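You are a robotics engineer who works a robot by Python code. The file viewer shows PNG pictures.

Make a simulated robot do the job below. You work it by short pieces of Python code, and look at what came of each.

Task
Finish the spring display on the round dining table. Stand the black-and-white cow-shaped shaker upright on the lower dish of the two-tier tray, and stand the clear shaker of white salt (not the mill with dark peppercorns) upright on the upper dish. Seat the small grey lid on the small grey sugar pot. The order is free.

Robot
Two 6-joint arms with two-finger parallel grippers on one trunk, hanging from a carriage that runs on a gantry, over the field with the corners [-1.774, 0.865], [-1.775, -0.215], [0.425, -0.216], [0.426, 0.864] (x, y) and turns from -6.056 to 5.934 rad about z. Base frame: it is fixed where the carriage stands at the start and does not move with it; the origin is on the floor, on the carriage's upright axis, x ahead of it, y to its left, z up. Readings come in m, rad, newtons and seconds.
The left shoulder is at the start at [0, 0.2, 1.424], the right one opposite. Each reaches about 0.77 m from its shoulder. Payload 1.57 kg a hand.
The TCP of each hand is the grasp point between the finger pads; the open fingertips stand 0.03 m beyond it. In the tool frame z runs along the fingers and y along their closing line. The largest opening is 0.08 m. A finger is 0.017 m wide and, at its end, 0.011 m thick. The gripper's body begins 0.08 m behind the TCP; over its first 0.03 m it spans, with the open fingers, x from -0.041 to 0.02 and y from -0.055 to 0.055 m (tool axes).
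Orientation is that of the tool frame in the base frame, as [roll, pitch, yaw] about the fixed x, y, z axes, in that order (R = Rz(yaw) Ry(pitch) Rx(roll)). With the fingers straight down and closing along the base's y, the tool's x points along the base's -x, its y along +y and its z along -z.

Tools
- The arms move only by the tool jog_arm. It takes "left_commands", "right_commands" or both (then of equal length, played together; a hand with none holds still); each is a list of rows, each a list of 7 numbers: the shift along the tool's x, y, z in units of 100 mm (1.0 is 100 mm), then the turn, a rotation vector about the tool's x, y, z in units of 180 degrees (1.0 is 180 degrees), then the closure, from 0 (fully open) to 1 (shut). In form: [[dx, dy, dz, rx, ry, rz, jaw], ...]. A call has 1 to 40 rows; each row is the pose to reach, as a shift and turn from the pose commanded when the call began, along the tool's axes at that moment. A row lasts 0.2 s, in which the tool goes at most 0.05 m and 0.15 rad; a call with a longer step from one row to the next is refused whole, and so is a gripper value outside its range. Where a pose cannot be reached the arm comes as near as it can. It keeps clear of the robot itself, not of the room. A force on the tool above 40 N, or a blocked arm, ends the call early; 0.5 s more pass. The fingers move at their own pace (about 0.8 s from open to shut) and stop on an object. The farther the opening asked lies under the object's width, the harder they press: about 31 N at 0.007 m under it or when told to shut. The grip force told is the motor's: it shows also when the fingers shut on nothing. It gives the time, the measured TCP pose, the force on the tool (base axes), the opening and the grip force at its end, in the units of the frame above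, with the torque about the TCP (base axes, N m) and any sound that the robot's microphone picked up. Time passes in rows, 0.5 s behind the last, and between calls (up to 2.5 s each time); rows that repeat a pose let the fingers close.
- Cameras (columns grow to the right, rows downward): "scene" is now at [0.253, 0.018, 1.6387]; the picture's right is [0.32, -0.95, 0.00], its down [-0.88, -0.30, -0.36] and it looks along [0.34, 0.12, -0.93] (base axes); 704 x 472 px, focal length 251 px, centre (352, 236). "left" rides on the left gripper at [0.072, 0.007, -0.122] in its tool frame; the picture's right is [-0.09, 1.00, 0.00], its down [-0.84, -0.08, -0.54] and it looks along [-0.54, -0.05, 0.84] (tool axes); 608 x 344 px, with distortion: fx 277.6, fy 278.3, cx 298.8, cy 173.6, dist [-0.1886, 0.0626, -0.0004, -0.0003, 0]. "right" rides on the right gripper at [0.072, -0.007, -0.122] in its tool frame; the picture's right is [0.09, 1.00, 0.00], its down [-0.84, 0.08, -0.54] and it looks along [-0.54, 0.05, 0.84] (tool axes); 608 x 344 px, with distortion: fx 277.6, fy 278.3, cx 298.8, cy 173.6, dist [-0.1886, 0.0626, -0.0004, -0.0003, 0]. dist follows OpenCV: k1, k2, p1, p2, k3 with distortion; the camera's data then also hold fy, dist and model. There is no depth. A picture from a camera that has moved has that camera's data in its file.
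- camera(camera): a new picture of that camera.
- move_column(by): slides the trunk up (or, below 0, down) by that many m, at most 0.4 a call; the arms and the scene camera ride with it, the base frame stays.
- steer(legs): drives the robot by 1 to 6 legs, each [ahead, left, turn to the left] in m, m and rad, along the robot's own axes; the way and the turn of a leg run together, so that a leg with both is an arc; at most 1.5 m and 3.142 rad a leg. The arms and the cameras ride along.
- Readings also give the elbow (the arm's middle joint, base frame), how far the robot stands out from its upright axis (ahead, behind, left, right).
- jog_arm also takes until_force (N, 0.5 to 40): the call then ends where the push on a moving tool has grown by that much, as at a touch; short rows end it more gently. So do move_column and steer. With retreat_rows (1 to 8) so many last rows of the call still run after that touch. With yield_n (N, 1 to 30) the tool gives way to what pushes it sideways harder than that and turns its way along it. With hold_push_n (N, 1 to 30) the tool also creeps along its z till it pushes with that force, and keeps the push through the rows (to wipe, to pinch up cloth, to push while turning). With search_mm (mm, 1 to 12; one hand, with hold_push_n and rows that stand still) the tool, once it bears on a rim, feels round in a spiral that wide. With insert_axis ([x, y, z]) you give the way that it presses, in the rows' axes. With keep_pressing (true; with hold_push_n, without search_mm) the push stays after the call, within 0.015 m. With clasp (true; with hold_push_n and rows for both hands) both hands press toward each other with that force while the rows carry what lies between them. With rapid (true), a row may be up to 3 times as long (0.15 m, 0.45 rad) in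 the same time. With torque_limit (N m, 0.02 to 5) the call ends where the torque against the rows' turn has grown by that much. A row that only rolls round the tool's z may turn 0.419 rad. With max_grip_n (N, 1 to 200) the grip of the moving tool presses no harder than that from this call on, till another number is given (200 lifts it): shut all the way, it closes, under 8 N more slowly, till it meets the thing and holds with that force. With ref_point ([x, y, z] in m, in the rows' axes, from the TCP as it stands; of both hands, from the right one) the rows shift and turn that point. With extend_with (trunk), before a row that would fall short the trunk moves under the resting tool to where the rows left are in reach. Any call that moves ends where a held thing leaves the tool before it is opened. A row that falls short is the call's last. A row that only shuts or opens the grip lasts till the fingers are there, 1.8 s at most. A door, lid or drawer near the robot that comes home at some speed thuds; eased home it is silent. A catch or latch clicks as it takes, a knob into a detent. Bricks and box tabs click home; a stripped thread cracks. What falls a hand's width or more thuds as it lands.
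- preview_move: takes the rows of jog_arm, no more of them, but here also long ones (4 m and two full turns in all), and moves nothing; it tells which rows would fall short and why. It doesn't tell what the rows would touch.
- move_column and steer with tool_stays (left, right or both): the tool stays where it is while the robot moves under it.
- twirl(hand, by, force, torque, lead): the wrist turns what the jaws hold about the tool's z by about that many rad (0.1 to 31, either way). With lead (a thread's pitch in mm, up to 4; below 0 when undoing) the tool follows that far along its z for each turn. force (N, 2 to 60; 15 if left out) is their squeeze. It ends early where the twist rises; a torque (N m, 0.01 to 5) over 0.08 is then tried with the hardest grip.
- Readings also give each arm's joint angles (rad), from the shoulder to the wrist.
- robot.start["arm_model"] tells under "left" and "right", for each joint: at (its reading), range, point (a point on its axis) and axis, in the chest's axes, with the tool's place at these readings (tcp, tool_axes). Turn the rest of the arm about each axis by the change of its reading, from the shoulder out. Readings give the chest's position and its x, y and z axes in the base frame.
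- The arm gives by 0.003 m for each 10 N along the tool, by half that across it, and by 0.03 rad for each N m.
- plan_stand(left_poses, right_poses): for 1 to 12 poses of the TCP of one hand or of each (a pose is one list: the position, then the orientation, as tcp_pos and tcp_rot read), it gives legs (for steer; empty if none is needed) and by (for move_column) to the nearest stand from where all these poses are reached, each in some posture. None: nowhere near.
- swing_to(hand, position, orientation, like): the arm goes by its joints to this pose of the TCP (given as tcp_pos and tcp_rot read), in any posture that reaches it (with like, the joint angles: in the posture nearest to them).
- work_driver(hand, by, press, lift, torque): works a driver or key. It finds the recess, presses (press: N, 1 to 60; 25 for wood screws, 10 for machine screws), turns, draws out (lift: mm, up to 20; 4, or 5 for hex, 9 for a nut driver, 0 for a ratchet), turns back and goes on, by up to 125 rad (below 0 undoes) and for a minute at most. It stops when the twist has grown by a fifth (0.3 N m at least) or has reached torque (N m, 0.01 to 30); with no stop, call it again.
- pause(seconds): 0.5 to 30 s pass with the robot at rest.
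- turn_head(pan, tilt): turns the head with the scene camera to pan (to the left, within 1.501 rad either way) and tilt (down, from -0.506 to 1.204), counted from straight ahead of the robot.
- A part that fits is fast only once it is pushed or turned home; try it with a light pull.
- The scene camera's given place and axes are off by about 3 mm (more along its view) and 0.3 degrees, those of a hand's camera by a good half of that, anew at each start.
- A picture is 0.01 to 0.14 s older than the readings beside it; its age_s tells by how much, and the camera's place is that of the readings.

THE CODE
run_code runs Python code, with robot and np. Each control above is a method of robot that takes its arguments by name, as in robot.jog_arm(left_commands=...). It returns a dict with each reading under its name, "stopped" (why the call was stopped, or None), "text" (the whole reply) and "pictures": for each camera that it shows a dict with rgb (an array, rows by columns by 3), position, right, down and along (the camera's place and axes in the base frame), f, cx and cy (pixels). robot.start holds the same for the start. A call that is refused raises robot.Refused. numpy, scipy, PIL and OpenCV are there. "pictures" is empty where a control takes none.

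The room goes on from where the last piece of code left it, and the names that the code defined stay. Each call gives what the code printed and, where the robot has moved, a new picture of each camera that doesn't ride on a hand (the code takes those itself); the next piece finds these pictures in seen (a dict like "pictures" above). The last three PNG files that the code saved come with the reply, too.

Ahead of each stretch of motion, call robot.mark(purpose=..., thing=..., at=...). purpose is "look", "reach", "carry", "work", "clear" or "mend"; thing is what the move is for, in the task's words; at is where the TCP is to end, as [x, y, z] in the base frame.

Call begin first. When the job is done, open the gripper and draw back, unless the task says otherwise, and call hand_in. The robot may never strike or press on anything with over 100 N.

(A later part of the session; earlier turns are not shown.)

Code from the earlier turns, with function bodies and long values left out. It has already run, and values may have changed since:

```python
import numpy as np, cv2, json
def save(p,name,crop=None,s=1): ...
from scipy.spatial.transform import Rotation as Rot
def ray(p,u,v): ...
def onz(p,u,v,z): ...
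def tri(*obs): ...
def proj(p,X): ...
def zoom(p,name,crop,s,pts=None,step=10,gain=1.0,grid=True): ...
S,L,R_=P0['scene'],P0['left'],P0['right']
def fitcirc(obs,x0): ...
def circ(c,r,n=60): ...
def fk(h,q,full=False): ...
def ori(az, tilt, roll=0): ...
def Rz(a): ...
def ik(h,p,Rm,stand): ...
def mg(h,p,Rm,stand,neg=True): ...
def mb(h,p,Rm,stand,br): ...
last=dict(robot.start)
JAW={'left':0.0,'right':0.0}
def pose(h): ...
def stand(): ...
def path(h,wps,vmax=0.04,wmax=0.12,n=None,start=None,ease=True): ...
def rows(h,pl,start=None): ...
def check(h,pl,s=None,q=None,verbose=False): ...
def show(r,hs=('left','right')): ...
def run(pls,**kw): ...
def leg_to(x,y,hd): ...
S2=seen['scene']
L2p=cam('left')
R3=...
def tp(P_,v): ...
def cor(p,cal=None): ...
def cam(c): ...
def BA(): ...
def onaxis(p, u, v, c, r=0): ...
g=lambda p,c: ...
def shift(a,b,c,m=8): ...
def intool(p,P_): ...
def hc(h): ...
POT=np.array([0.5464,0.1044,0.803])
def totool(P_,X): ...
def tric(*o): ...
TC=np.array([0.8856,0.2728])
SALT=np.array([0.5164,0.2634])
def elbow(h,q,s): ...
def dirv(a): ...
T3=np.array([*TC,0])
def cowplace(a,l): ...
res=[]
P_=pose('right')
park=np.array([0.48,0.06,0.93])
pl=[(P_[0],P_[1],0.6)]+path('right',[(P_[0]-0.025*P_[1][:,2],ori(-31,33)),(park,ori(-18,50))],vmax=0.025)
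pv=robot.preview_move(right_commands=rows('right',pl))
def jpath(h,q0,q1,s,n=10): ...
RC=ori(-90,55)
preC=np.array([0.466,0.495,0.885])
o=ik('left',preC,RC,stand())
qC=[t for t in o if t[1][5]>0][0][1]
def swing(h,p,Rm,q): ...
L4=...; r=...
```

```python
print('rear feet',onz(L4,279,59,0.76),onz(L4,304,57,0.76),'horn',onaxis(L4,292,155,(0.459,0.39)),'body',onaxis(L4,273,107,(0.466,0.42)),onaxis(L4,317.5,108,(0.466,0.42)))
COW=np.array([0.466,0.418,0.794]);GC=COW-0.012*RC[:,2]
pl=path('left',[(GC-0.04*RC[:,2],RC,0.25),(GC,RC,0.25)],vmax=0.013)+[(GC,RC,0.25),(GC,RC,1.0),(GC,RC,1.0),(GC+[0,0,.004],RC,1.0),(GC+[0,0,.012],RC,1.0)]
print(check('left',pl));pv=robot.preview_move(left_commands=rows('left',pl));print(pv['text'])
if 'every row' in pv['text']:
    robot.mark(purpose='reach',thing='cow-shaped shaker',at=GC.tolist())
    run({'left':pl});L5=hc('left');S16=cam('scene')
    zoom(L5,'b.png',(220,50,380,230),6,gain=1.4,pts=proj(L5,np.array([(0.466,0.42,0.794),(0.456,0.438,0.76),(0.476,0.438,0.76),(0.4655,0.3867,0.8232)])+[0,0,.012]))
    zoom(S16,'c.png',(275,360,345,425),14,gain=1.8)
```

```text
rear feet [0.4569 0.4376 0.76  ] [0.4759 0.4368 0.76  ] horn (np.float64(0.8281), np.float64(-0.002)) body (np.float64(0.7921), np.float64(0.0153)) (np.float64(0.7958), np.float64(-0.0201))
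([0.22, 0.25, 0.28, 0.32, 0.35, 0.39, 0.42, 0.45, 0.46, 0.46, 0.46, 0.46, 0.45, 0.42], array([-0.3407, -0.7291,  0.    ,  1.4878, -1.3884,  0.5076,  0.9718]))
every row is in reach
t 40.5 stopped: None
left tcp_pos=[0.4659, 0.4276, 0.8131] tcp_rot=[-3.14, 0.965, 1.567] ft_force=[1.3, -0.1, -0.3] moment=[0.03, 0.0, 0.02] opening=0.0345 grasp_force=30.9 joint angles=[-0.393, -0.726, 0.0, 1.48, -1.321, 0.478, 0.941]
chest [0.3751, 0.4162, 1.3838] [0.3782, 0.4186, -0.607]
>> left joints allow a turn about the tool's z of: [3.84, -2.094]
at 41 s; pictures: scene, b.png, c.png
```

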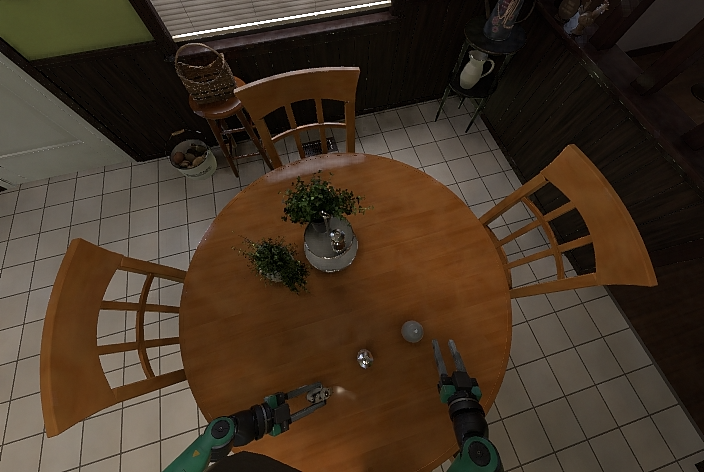

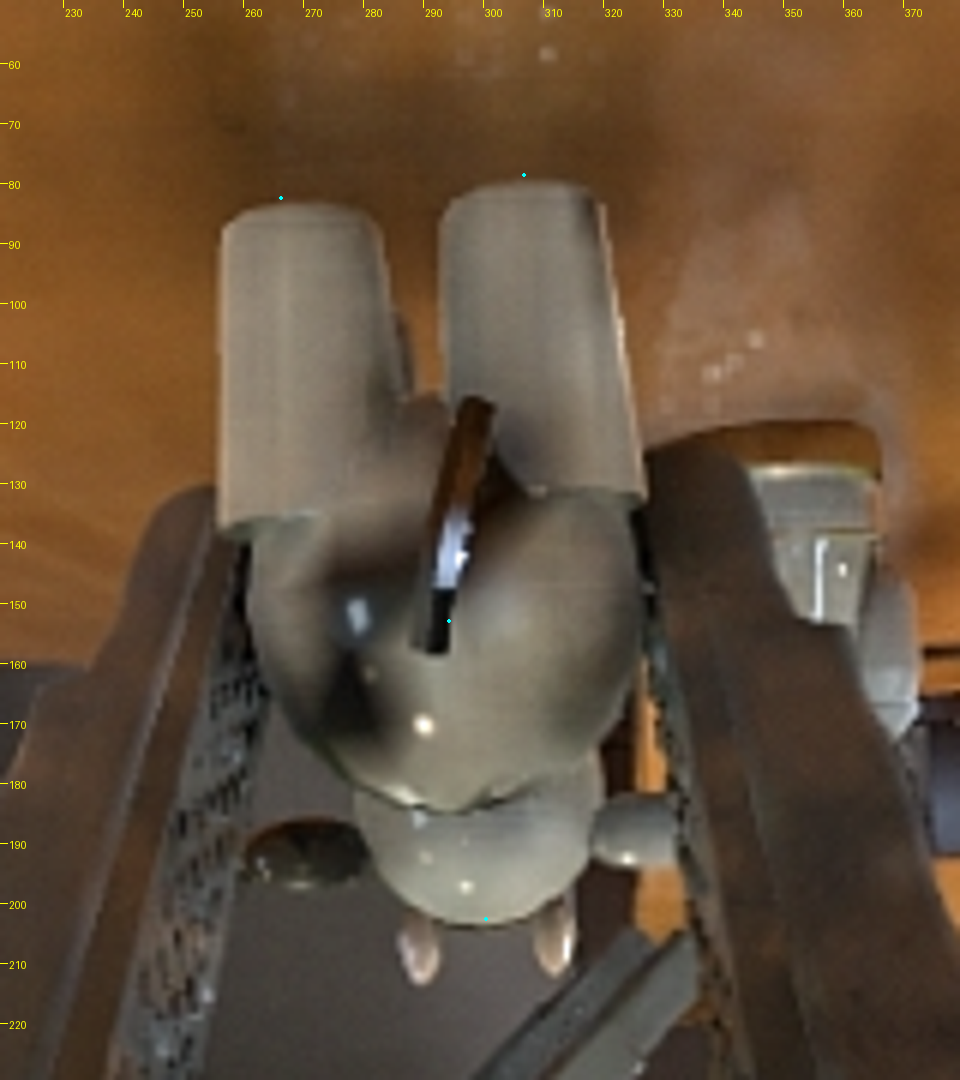

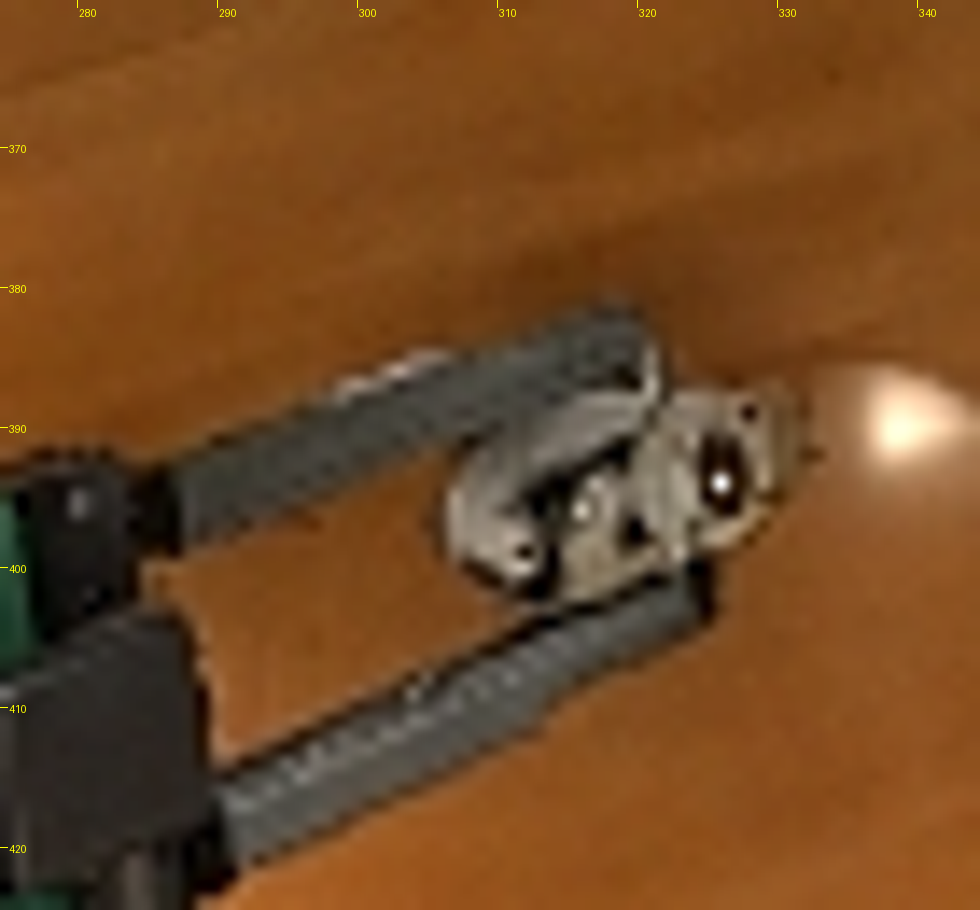

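```python
AZ=-18;RP=ori(AZ,55)
def cp(s,z,l=-0.027): return T3+dirv(AZ)*s+dirv(AZ+90)*l+[0,0,z]
preP=cp(-0.155,0.826+0.025)
o=ik('left',preP,RP,stand());print(preP,o[:2])
qP=[t for t in o if t[1][5]<0][0][1];jpath('left',last['left_joint angles'],qP,stand())
s2=stand()[:3]+(stand()[3]-0.025,)
for p in (cp(-0.155,.826),cp(-0.052,.826),cp(-0.052,.8)): print(p,[t for t in ik('left',p,RP,s2) if t[1][5]<0][:1])
pl=path('left',[((0.53,0.40,0.84),ori(-68,55)),((0.63,0.35,0.85),ori(-42,55)),(preP,RP)],vmax=0.025,wmax=0.1)
check('left',pl,verbose=True);print(robot.preview_move(left_commands=rows('left',pl))['text'])
```

```text
[0.7298 0.295  0.851 ] [(np.float64(0.7407716005903757), array([-0.6837, -0.0379,  0.    ,  1.316 ,  2.1216,  0.9215, -1.6602])), (np.float64(0.03846989970287973), array([-0.6837, -0.0379,  0.    ,  1.316 , -1.02  , -0.9215,  1.4814]))]
[0.467 0.428 0.813] az -90 tilt 55 roll 0 cam [0.467 0.57  0.823] elbow [0.39 0.73 1.14]
[0.508 0.41  0.805] az -82 tilt 54 roll 2 cam [0.491 0.55  0.818] elbow [0.41 0.72 1.12]
[0.546 0.392 0.801] az -74 tilt 53 roll 3 cam [0.512 0.529 0.815] elbow [0.42 0.7  1.11]
[0.582 0.376 0.8  ] az -66 tilt 53 roll 4 cam [0.531 0.507 0.815] elbow [0.43 0.69 1.1 ]
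[0.615 0.361 0.802] az -59 tilt 54 roll 5 cam [0.548 0.484 0.816] elbow [0.44 0.67 1.1 ]
[0.645 0.347 0.806] az -51 tilt 54 roll 5 cam [0.562 0.461 0.82 ] elbow [0.46 0.65 1.09]
[0.67  0.334 0.812] az -44 tilt 55 roll 4 cam [0.574 0.437 0.825] elbow [0.47 0.64 1.09]
[0.692 0.323 0.82 ] az -37 tilt 55 roll 4 cam [0.583 0.413 0.832] elbow [0.47 0.62 1.08]
[0.709 0.312 0.83 ] az -31 tilt 55 roll 3 cam [0.589 0.388 0.84 ] elbow [0.48 0.6  1.08]
[0.722 0.303 0.84 ] az -24 tilt 55 roll 1 cam [0.594 0.363 0.85 ] elbow [0.49 0.58 1.08]
[0.73  0.295 0.851] az -18 tilt 55 roll 0 cam [0.596 0.339 0.862] elbow [0.5  0.56 1.08]
[0.7298 0.295  0.826 ] [(np.float64(0.03846989970287995), array([-0.6837, -0.0379,  0.    ,  1.316 , -1.02  , -0.9215,  1.4814]))]
[0.8278 0.2632 0.826 ] [(np.float64(0.3057431993035139), array([-0.4022,  0.224 ,  0.    ,  0.9782, -1.0393, -0.6542,  1.3793]))]
[0.8278 0.2632 0.8   ] [(np.float64(0.3086255633249658), array([-0.4022,  0.3103,  0.    ,  0.7095, -1.2759, -0.5803,  1.6685]))]
[0.468 0.427 0.814] [-0.34 -0.73  0.    1.49 -1.37  0.5   0.97] 0.42
[0.473 0.425 0.818] [-0.28 -0.74  0.    1.51 -1.43  0.52  1.01] 0.42
[0.482 0.421 0.823] [-0.14 -0.75  0.    1.55 -1.53  0.57  1.06] 0.4
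[0.496 0.415 0.83 ] [ 0.09 -0.76  0.    1.59 -1.67  0.67  1.12] 0.39
[0.512 0.408 0.835] [ 0.43 -0.77  0.    1.63 -1.83  0.86  1.11] 0.38
[0.528 0.401 0.84 ] [ 0.87 -0.78  0.    1.66 -2.01  1.12  1.01] 0.37
[0.546 0.393 0.843] [ 1.34 -0.8   0.    1.67 -2.2   1.37  0.86] 0.36
[0.565 0.383 0.845] [ 1.71 -0.83  0.    1.68 -2.36  1.51  0.7 ] 0.16
[0.586 0.373 0.847] [ 1.95 -0.87  0.    1.68 -2.47  1.56  0.59] -0.09
[0.607 0.362 0.849] [ 2.11 -0.91  0.    1.67 -2.51  1.54  0.52] -0.24
[0.627 0.352 0.85 ] [ 2.21 -0.95  0.    1.65 -2.51  1.49  0.48] -0.34
[0.647 0.341 0.85 ] [ 2.28 -0.99  0.    1.61 -2.5   1.43  0.44] -0.41
[0.667 0.33  0.851] [ 2.33 -1.03  0.    1.56 -2.47  1.36  0.4 ] -0.47
[0.686 0.32  0.851] [ 2.38 -1.06  0.    1.51 -2.43  1.28  0.35] -0.51
[0.705 0.309 0.851] [ 2.42 -1.08  0.    1.43 -2.37  1.2   0.3 ] -0.55
[0.719 0.301 0.851] [ 2.44 -1.09  0.    1.37 -2.32  1.14  0.25] -0.57
[0.727 0.297 0.851] [ 2.45 -1.1   0.    1.33 -2.28  1.1   0.21] -0.59
[0.73  0.295 0.851] [ 2.46 -1.1   0.    1.32 -2.27  1.09  0.2 ] -0.59
left hand would fall short: row 9, 10, 11, 12, 13, 14, 15, 16, 17, 18 (row 9: joint 1 at its end (1 is at the shoulder); short by 0.009 m and 0.035 rad; another posture of the arm reaches the last pose; with extend_with the robot looks for a place from which the rows are in reach)
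at 41 s; pictures: scene
```

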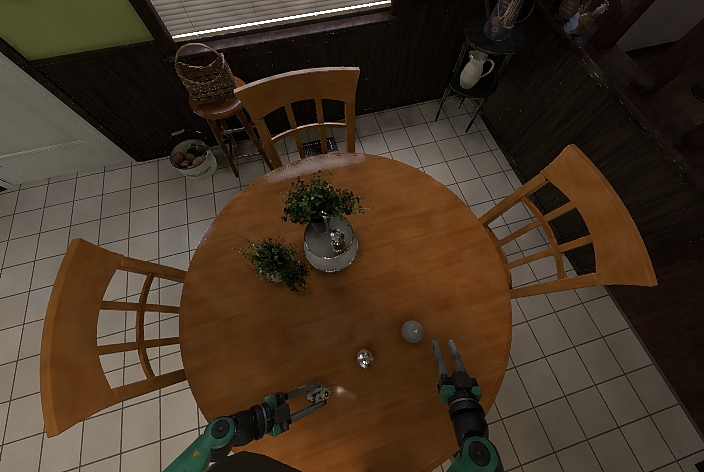

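```python
preP=cp(-0.148,0.851);qP=[t for t in ik('left',preP,RP,stand()) if t[1][5]<0][0][1]
robot.mark(purpose='carry',thing='cow-shaped shaker to the lower dish',at=cp(-0.052,.805).tolist())
pl=path('left',[((0.472,0.418,0.858),RC)],vmax=0.02);print(check('left',pl))
r=run({'left':pl})
jpath('left',last['left_joint angles'],qP,stand(),5)
if r['stopped'] is None:
    r=swing('left',preP,RP,qP)
    if r['stopped'] is None:
        r=robot.move_column(by=-0.025);last.update(r);show(r)
L6=hc('left');R17=hc('right');S17=cam('scene')
tr=np.r_[circ([*TC,.776],.0925,40),circ([*TC,.861],.077,40)]
zoom(L6,'a.png',(160,40,460,260),4,gain=1.2,pts=proj(L6,tr))
zoom(R17,'b.png',(400,90,608,280),5,gain=1.6)
zoom(S17,'c.png',(270,200,380,340),8,gain=1.8)
```

```text
([0.41, 0.38, 0.35, 0.33], array([-0.3097, -0.8184,  0.    ,  1.76  , -1.7322,  0.5293,  1.3429]))
t 41.9 stopped: None
left tcp_pos=[0.4712, 0.4198, 0.8572] tcp_rot=[-3.14, 0.964, 1.578] ft_force=[0.4, -0.3, -0.4] moment=[0.02, -0.01, 0.02] opening=0.0345 grasp_force=31.2 joint angles=[-0.333, -0.822, 0.0, 1.754, -1.7, 0.506, 1.328]
chest [0.3751, 0.4162, 1.3838] [0.3782, 0.4186, -0.607]
>> left joints allow a turn about the tool's z of: [4.363, -1.571]
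[0.472 0.42  0.858] az -90 tilt 55 roll 0 cam [0.471 0.561 0.868] elbow [0.37 0.74 1.15]
[0.556 0.38  0.851] az -73 tilt 58 roll 3 cam [0.519 0.517 0.854] elbow [0.4  0.72 1.12]
[0.629 0.35  0.851] az -58 tilt 61 roll 4 cam [0.558 0.472 0.847] elbow [0.43 0.68 1.1 ]
[0.686 0.326 0.851] az -44 tilt 61 roll 2 cam [0.586 0.427 0.846] elbow [0.46 0.64 1.09]
[0.722 0.308 0.851] az -31 tilt 59 roll 1 cam [0.601 0.381 0.851] elbow [0.48 0.6  1.08]
[0.736 0.293 0.851] az -18 tilt 55 roll 0 cam [0.602 0.336 0.862] elbow [0.5  0.56 1.08]
Traceback (most recent call last):
  File "code33", line 8, in <module>
    r=swing('left',preP,RP,qP)
  File "code30", line 3, in swing
    r=robot.swing_to(hand=h,position=[float(v) for v in p],orientation=[float(v) for v in Rot.from_matrix(Rm).as_euler('xyz')],like=[float(v) for v in q]);last.update(r);show(r,(h,));return r
Refused: it found no way there; nothing moved
at 42 s; pictures: scene
```

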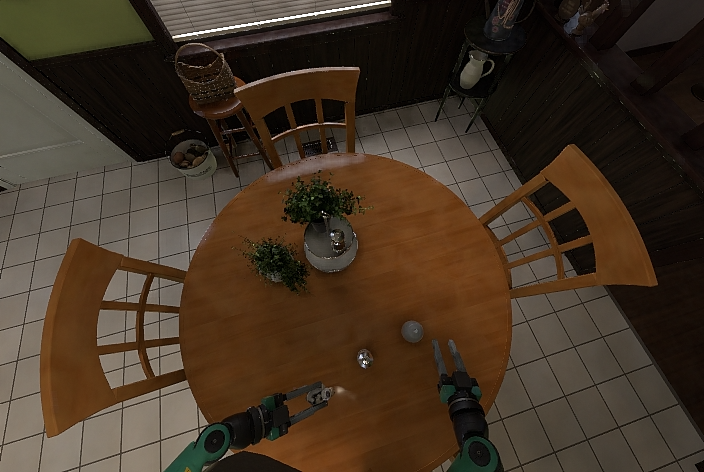

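```python
def jrows(h,q1,p1,R1,n,jaw=None,q0=None,start=None):
    s=stand();B=Rz(s[2]);o=np.array([s[0],s[1],s[3]]);q0=np.array(last[h+'_joint angles'] if q0 is None else q0)
    def W(q):
        T,A=fk(h,q);return B@T+o,Rot.from_matrix(B@A).as_matrix()
    p0,R0=start if start is not None else pose(h);(a0,A0),(b1,B1)=W(q0),W(q1)
    e0,e1=p0-a0,p1-b1;r0,r1=Rot.from_matrix(R0@A0.T).as_rotvec(),Rot.from_matrix(R1@B1.T).as_rotvec()
    u=np.arange(1,n+1)/n;a=0.2;u=np.where(u<a,u*u/(2*a),np.where(u>1-a,1-a-(1-u)**2/(2*a),u-a/2))/(1-a)
    out=[]
    for t in u:
        T,A=W(q0*(1-t)+q1*t);out.append((T+e0*(1-t)+e1*t,Rot.from_rotvec(r0*(1-t)+r1*t).as_matrix()@A,JAW[h] if jaw is None else jaw))
    return out
pl=jrows('left',qP,preP,RP,18);check('left',pl,verbose=True)
pv=robot.preview_move(left_commands=rows('left',pl));print(pv['text'])
```

```text
[0.475 0.418 0.857] [-0.31 -0.81  0.    1.75 -1.69  0.51  1.31] 0.34
[0.488 0.411 0.855] [-0.31 -0.79  0.    1.73 -1.68  0.48  1.32] 0.36
[0.509 0.401 0.854] [-0.29 -0.75  0.    1.71 -1.66  0.44  1.32] 0.4
[0.537 0.389 0.852] [-0.47 -0.7   0.    1.68 -1.53  0.22  1.33] 0.45
[0.565 0.376 0.851] [-0.43 -0.64  0.    1.65 -1.51  0.17  1.33] 0.51
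[0.591 0.365 0.85 ] [-0.44 -0.59  0.    1.62 -1.44  0.09  1.32] 0.56
[0.616 0.355 0.85 ] [-0.46 -0.53  0.    1.59 -1.88 -0.01  1.81] 0.62
[0.639 0.346 0.85 ] [-0.48 -0.48  0.    1.56 -1.44 -0.1   1.42] 0.67
[0.66  0.337 0.851] [-0.5  -0.42  0.    1.53 -1.37 -0.2   1.41] 0.73
[0.678 0.329 0.851] [-0.52 -0.37  0.    1.49 -1.32 -0.3   1.42] 0.66
[0.694 0.322 0.851] [-0.54 -0.31  0.    1.46 -1.27 -0.39  1.42] 0.57
[0.708 0.316 0.851] [-0.57 -0.26  0.    1.43 -1.22 -0.49  1.43] 0.47
[0.719 0.31  0.851] [-0.59 -0.2   0.    1.4  -1.17 -0.59  1.44] 0.37
[0.728 0.304 0.851] [-0.61 -0.15  0.    1.37 -1.12 -0.69  1.45] 0.27
[0.733 0.299 0.851] [-0.63 -0.09  0.    1.34 -1.08 -0.78  1.46] 0.18
[0.736 0.296 0.851] [-0.65 -0.06  0.    1.32 -1.05 -0.85  1.46] 0.11
[0.736 0.294 0.851] [-0.66 -0.03  0.    1.31 -1.03 -0.89  1.47] 0.07
[0.737 0.293 0.851] [-0.66 -0.02  0.    1.3  -1.02 -0.9   1.47] 0.06
every row is in reach
at 42 s; pictures: scene
```

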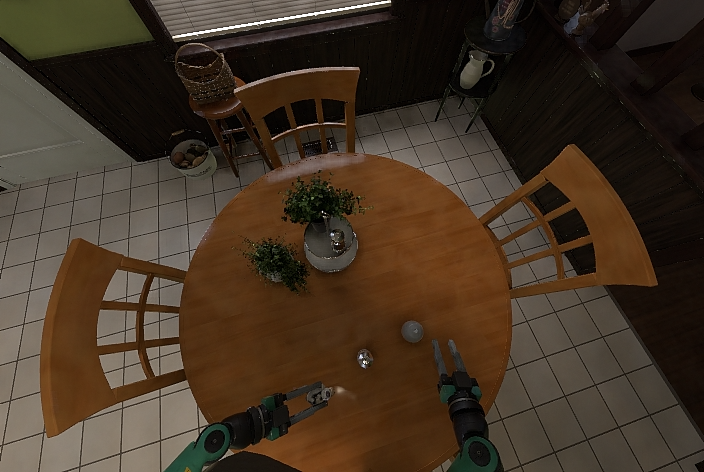

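```python
r=run({'left':pl})
if r['stopped'] is None and np.linalg.norm(pose('left')[0]-preP)<0.008:
    r=robot.move_column(by=-0.025);last.update(r);show(r)
L6=hc('left');R17=hc('right');S17=cam('scene')
tr=np.r_[circ([*TC,.776],.0925,40),circ([*TC,.861],.077,40)]
zoom(L6,'a.png',(160,40,460,280),4,gain=1.2,pts=proj(L6,tr))
zoom(R17,'b.png',(400,90,608,280),5,gain=1.6)
zoom(S17,'c.png',(270,200,380,340),8,gain=1.8)
```

```text
t 46.1 stopped: None
left tcp_pos=[0.7386, 0.2922, 0.85] tcp_rot=[3.138, 0.96, 2.818] ft_force=[0.4, -0.1, -0.7] moment=[0.05, 0.02, -0.01] opening=0.0345 grasp_force=30.9 joint angles=[-0.654, -0.017, 0.0, 1.29, -1.023, -0.892, 1.466]
chest [0.3751, 0.4162, 1.384] [0.3782, 0.4186, -0.607]
>> left joints allow a turn about the tool's z of: [4.363, -1.571]
t 47.0 stopped: None
left tcp_pos=[0.7375, 0.2905, 0.8263] tcp_rot=[3.138, 0.96, 2.818] ft_force=[0.3, 0.1, 0.0] moment=[0.01, -0.01, 0.0] opening=0.0345 grasp_force=31.0 joint angles=[-0.653, -0.019, 0.0, 1.297, -1.019, -0.894, 1.461]
right tcp_pos=[0.4824, 0.061, 0.8641] tcp_rot=[-3.139, 0.872, 2.825] ft_force=[0.3, 0.4, 0.9] moment=[-0.01, -0.03, 0.0] opening=0.0323 grasp_force=0.1 joint angles=[0.552, -0.38, 0.0, 1.85, 0.77, -0.956, -1.131]
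chest [0.3741, 0.4161, 1.3594] [0.3782, 0.4186, -0.607]
at 47 s; pictures: scene, a.png, b.png, c.png
```

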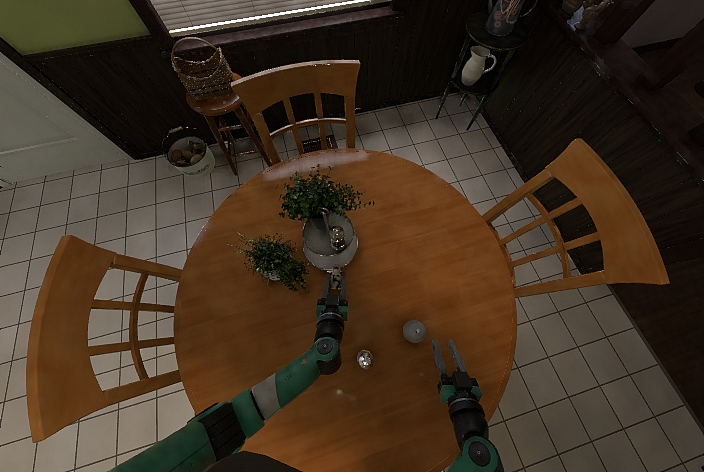

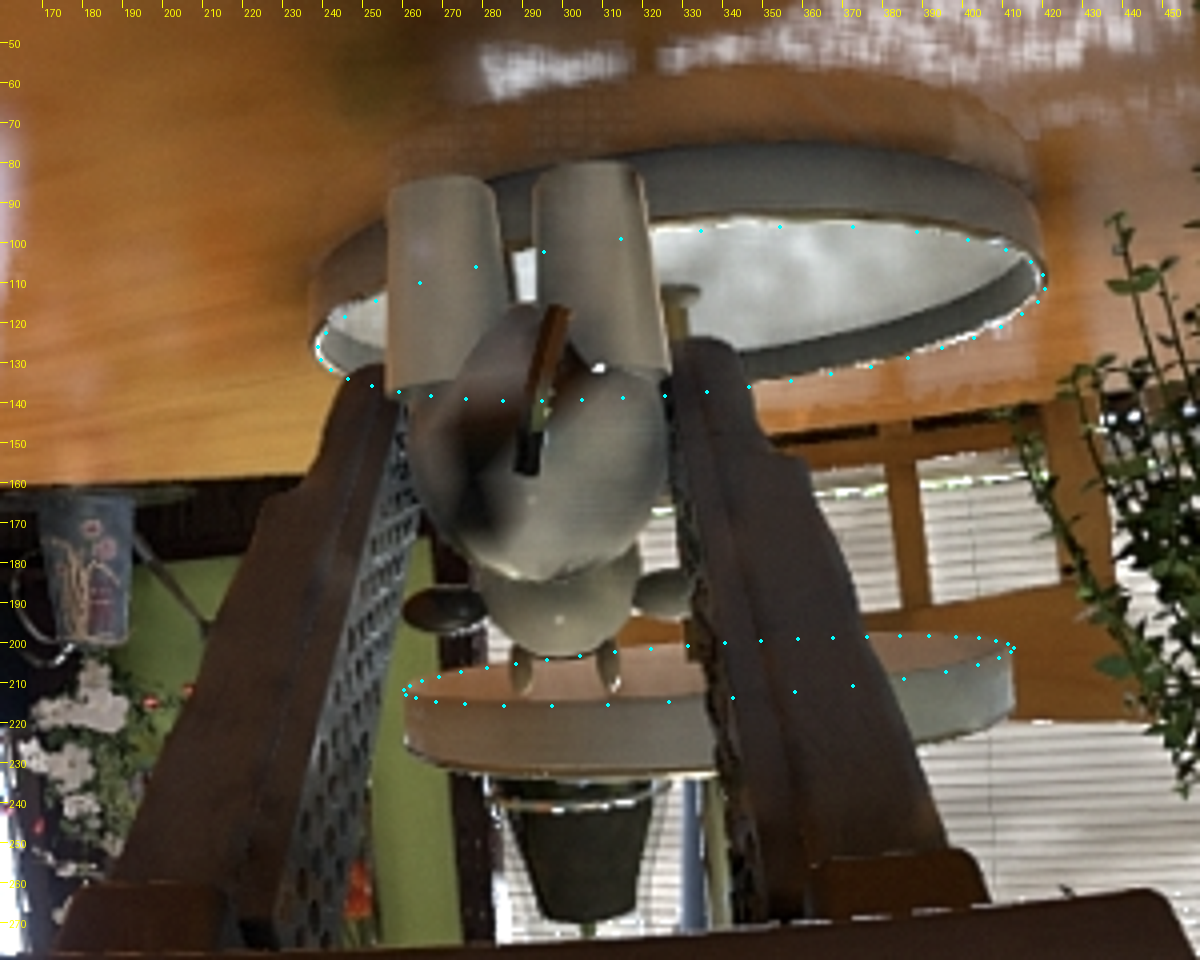

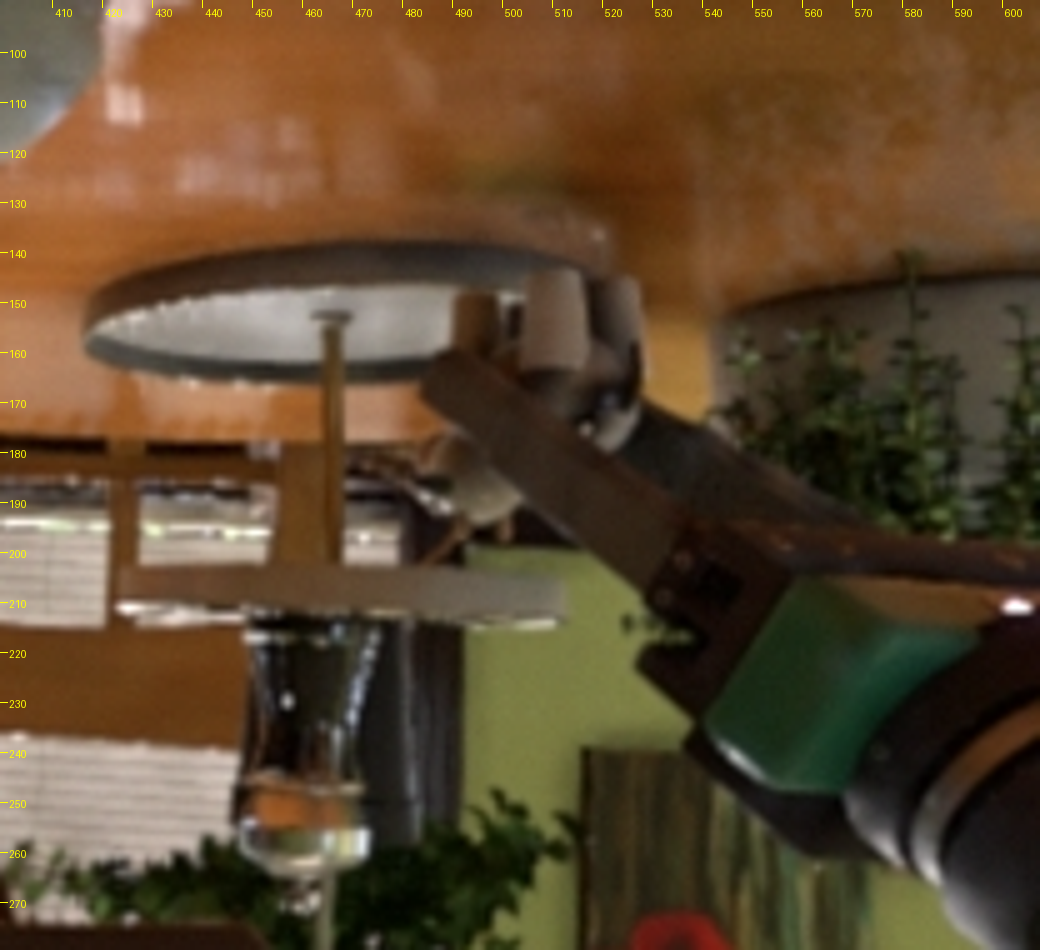

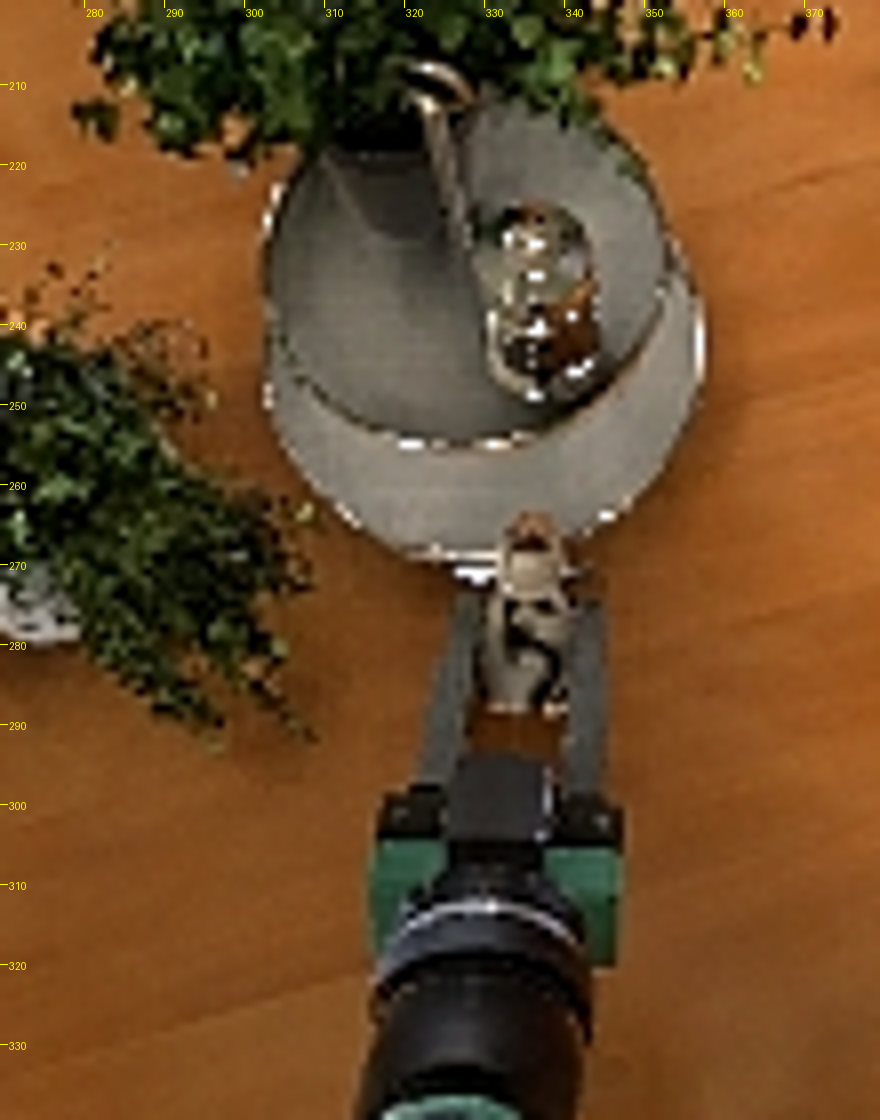

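```python
pl=path('left',[(cp(-0.12,.8248),RP),(cp(-0.060,.8245),RP),(cp(-0.053,.817),RP),(cp(-0.053,.809),RP)],vmax=0.005,ease=False)+[(cp(-0.053,z),RP,1.0) for z in np.arange(.8075,.7985,-.0015)]
print(len(pl),check('left',pl))
robot.mark(purpose='carry',thing='cow-shaped shaker to the lower dish',at=cp(-0.053,.805).tolist())
r=run({'left':pl},until_force=3)
L7=hc('left');R18=hc('right');S18=cam('scene')
zoom(L7,'a.png',(130,40,500,300),3,gain=1.2,pts=proj(L7,tr))
zoom(R18,'b.png',(400,110,570,280),6,gain=1.6)
zoom(S18,'c.png',(280,200,380,310),8,gain=1.8)
```

```text
28 ([0.08, 0.1, 0.11, 0.13, 0.14, 0.15, 0.17, 0.18, 0.19, 0.21, 0.22, 0.23, 0.25, 0.26, 0.27, 0.28, 0.29, 0.31, 0.33, 0.34, 0.36, 0.36, 0.37, 0.36, 0.34, 0.32, 0.3, 0.28], array([-0.4013,  0.3188,  0.    ,  0.6837, -1.3017, -0.5747,  1.6987]))
t 52.9 stopped: stopped in row 26 (left hand): the force on the tool changed by as much as was asked; the commanded pose now lies on the row's line, as far along as the tool got
left tcp_pos=[0.8275, 0.2632, 0.8046] tcp_rot=[3.138, 0.962, 2.828] ft_force=[0.3, -1.0, 0.0] moment=[0.02, 0.0, -0.04] opening=0.0345 grasp_force=30.8 joint angles=[-0.405, 0.288, 0.0, 0.77, -1.227, -0.599, 1.609]
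chest [0.3741, 0.416, 1.3595] [0.3782, 0.4186, -0.607]
>> left joints allow a turn about the tool's z of: [4.538, -1.396]
>> stopped in row 26 (left hand): the force on the tool changed by as much as was asked; the commanded pose now lies on the row's line, as far along as the tool got
at 53 s; pictures: scene, a.png, b.png, c.png
```

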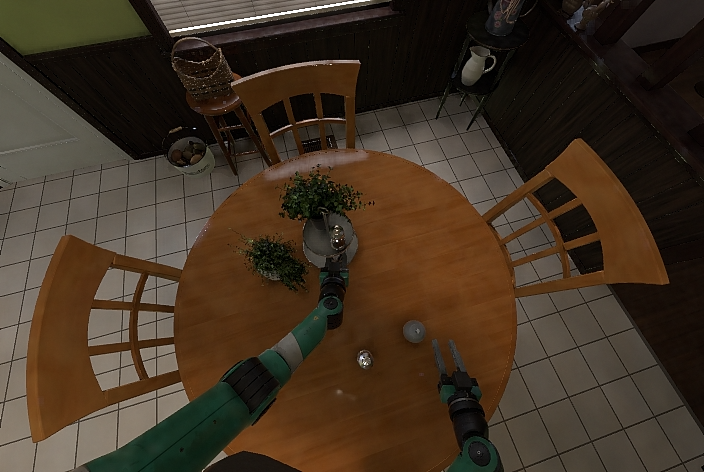

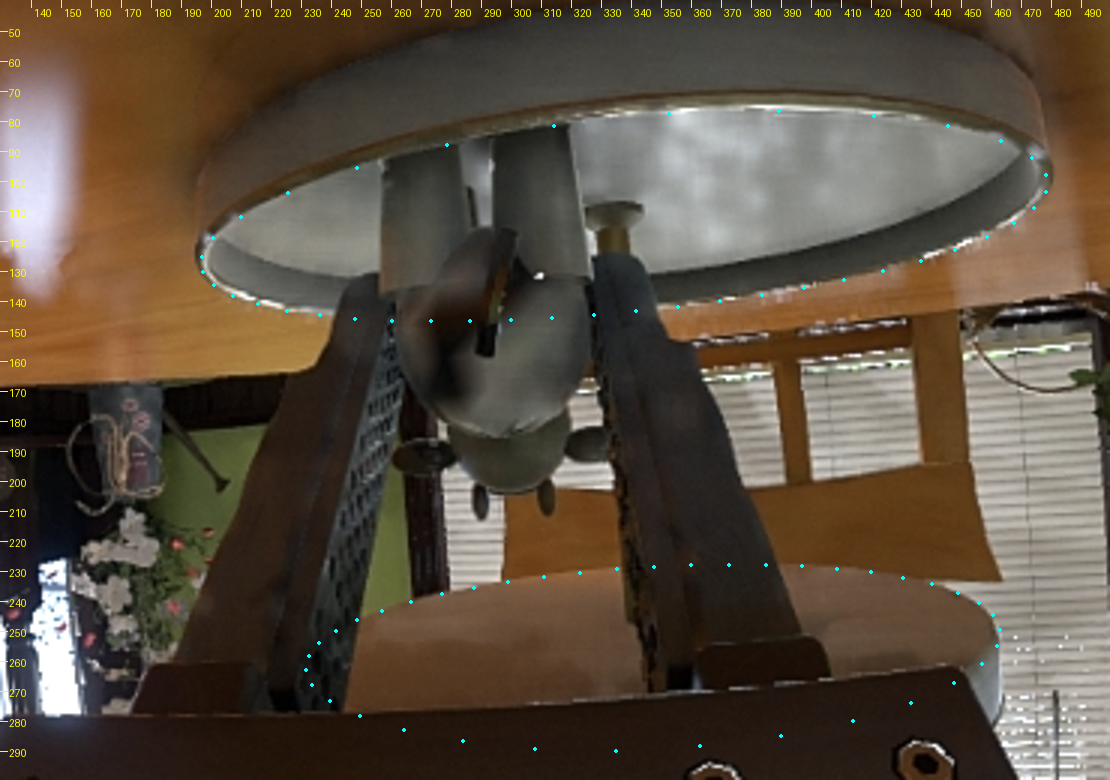

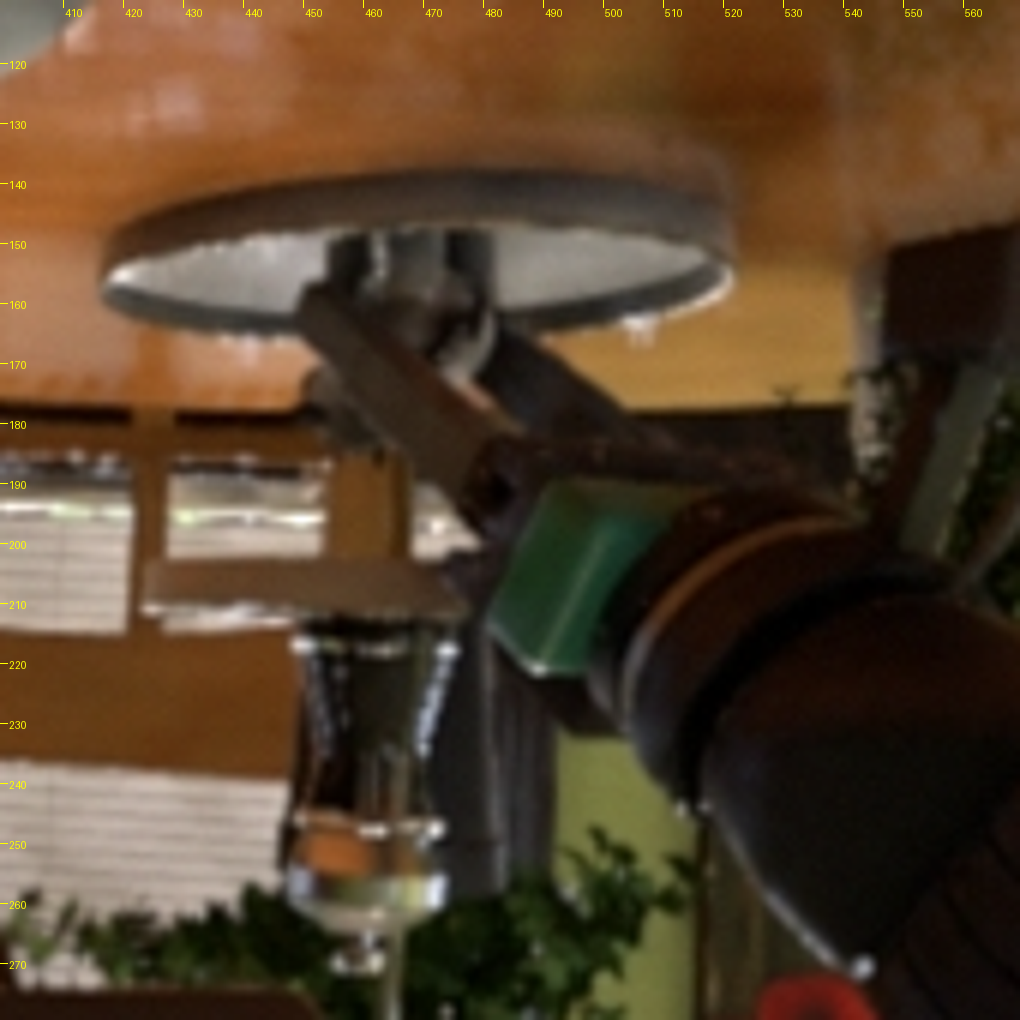

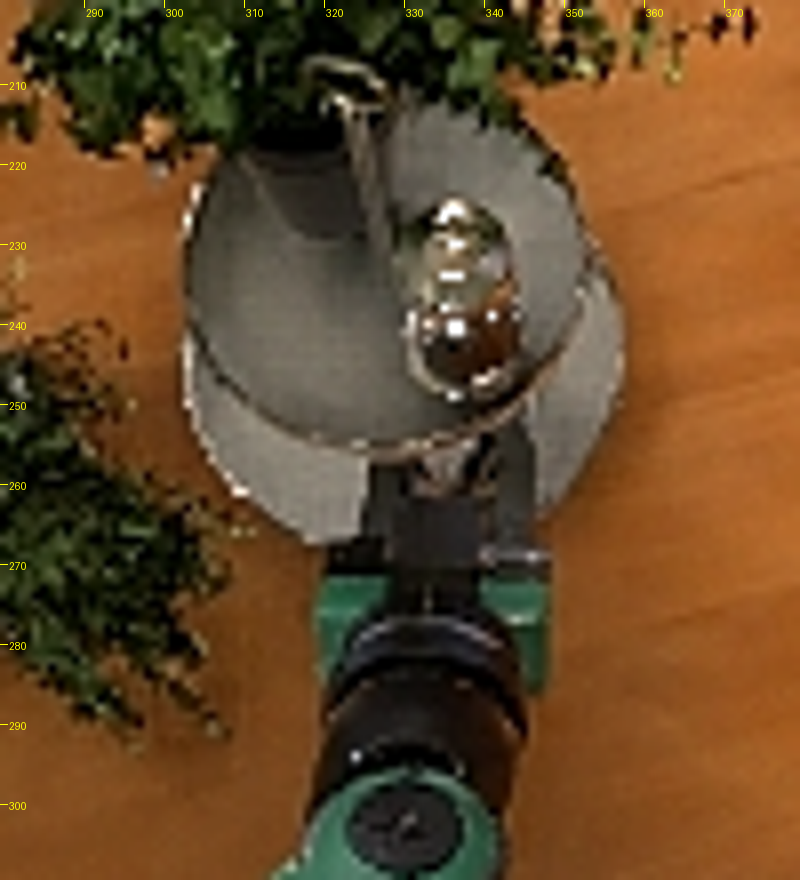

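```python
P_=pose('left');JAW['left']=0.35
back=P_[0]-0.07*P_[1][:,2]
pl=[(P_[0],P_[1],0.35)]+path('left',[(P_[0]-0.04*P_[1][:,2],P_[1]),(back,ori(-22,57))],vmax=0.018)
print(check('left',pl))
robot.mark(purpose='clear',thing='cow-shaped shaker',at=back.tolist())
r=run({'left':pl});L8=hc('left')
zoom(L8,'a.png',(130,0,500,300),3,gain=1.3,pts=proj(L8,tr))
RS=ori(-78,65);SG=np.array([*SALT,0.835])-0.014*RS[:,2];preS=SG-dirv(-78)*0.055+[0,0,0.035]
pl2=path('left',[((0.64,0.305,0.875),ori(-47,61),0.15),(preS,RS,0.15)],vmax=0.035,wmax=0.11);check('left',pl2,verbose=True)
print(robot.preview_move(left_commands=rows('left',pl2))['text'])
```

```text
([0.35, 0.34, 0.29, 0.24, 0.22, 0.21, 0.21], array([-0.5155,  0.0008,  0.    ,  1.3248, -0.9811, -0.7469,  1.2918]))
t 55.0 stopped: None
left tcp_pos=[0.773, 0.2806, 0.8447] tcp_rot=[3.134, 0.989, 2.752] ft_force=[0.2, -0.5, -0.3] moment=[-0.01, 0.02, 0.0] opening=0.0519 grasp_force=0.1 joint angles=[-0.515, 0.002, 0.0, 1.33, -0.967, -0.756, 1.276]
chest [0.3741, 0.4161, 1.3596] [0.3782, 0.4186, -0.607]
>> left joints allow a turn about the tool's z of: [4.189, -1.745]
[0.767 0.282 0.846] [-0.53 -0.02  0.    1.36 -0.96 -0.75  1.26] 0.21
[0.75  0.285 0.852] [-0.56 -0.08  0.    1.44 -0.95 -0.74  1.23] 0.22
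[0.722 0.29  0.86 ] [-0.61 -0.18  0.    1.56 -0.93 -0.72  1.19] 0.24
[0.693 0.295 0.868] [-0.68 -0.27  0.    1.66 -0.94 -0.7   1.18] 0.26
[0.666 0.3   0.873] [-0.75 -0.35  0.    1.72 -0.96 -0.67  1.19] 0.29
[0.639 0.305 0.875] [-0.83 -0.41  0.    1.76 -1.01 -0.64  1.24] 0.32
[0.613 0.31  0.875] [-0.92 -0.47  0.    1.78 -1.07 -0.61  1.3 ] 0.35
[0.588 0.314 0.876] [-1.02 -0.51  0.    1.79 -1.14 -0.59  1.38] 0.37
[0.564 0.319 0.876] [-1.13 -0.55  0.    1.8  -1.21 -0.59  1.46] 0.37
[0.54  0.323 0.876] [-1.25 -0.58  0.    1.8  -1.27 -0.61  1.54] 0.35
[0.519 0.327 0.876] [-1.37 -0.6   0.    1.79 -1.32 -0.63  1.61] 0.33
[0.506 0.329 0.876] [-1.44 -0.61  0.    1.79 -1.35 -0.65  1.65] 0.31
[0.502 0.33  0.876] [-1.47 -0.61  0.    1.79 -1.36 -0.65  1.66] 0.31
every row is in reach
at 55 s; pictures: scene, a.png
```

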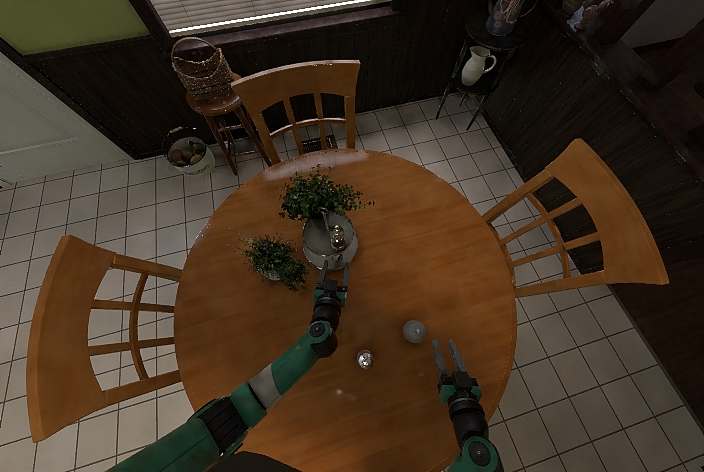

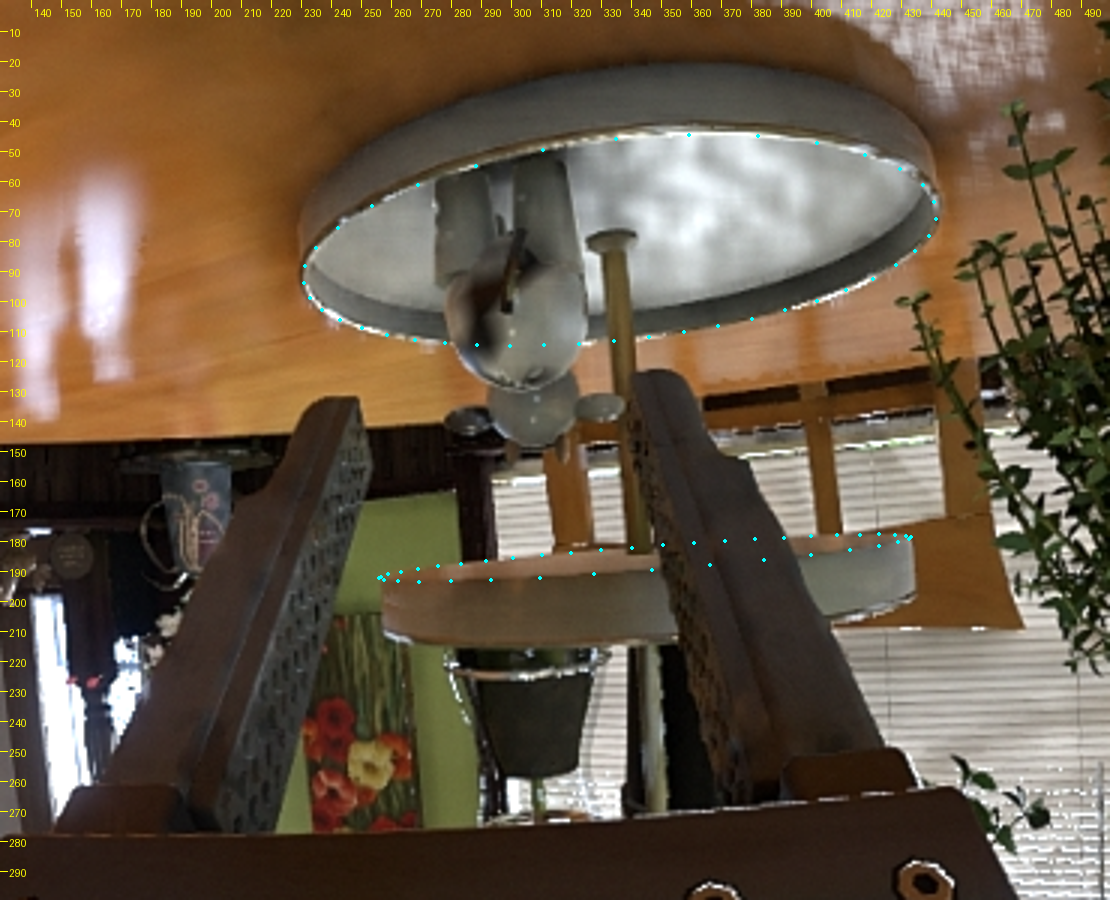

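```python
preS=SG-dirv(-78)*0.062+[0,0,0.033]
pl2=path('left',[((0.64,0.322,0.88),ori(-47,61),0.15),(preS,RS,0.15)],vmax=0.035,wmax=0.11);print(check('left',pl2))
robot.mark(purpose='reach',thing='clear shaker of white salt',at=SG.tolist())
r=run({'left':pl2});L9=hc('left')
prof=[(0.0225,0.76),(0.022,0.78),(0.0148,0.812),(0.0205,0.828),(0.0205,0.843)]
pts=[np.array([*SALT,z])+dirv(12)*s*r_ for r_,z in prof for s in(1,-1)]
zoom(L9,'a.png',(200,0,400,170),6,gain=1.3,pts=proj(L9,pts))
```

```text
([0.21, 0.22, 0.25, 0.28, 0.31, 0.34, 0.36, 0.36, 0.34, 0.3, 0.26, 0.24, 0.24], array([-1.552 , -0.6207,  0.    ,  1.7794, -1.3674, -0.7239,  1.7109]))
t 58.2 stopped: None
left tcp_pos=[0.4989, 0.3383, 0.873] tcp_rot=[3.137, 1.141, 1.776] ft_force=[-0.7, 0.6, -1.0] moment=[-0.01, -0.05, 0.0] opening=0.0678 grasp_force=0.0 joint angles=[-1.607, -0.621, 0.0, 1.775, -1.37, -0.773, 1.738]
chest [0.3741, 0.4161, 1.3596] [0.3782, 0.4186, -0.607]
>> left joints allow a turn about the tool's z of: [4.712, -1.222]
at 58 s; pictures: scene, a.png
```

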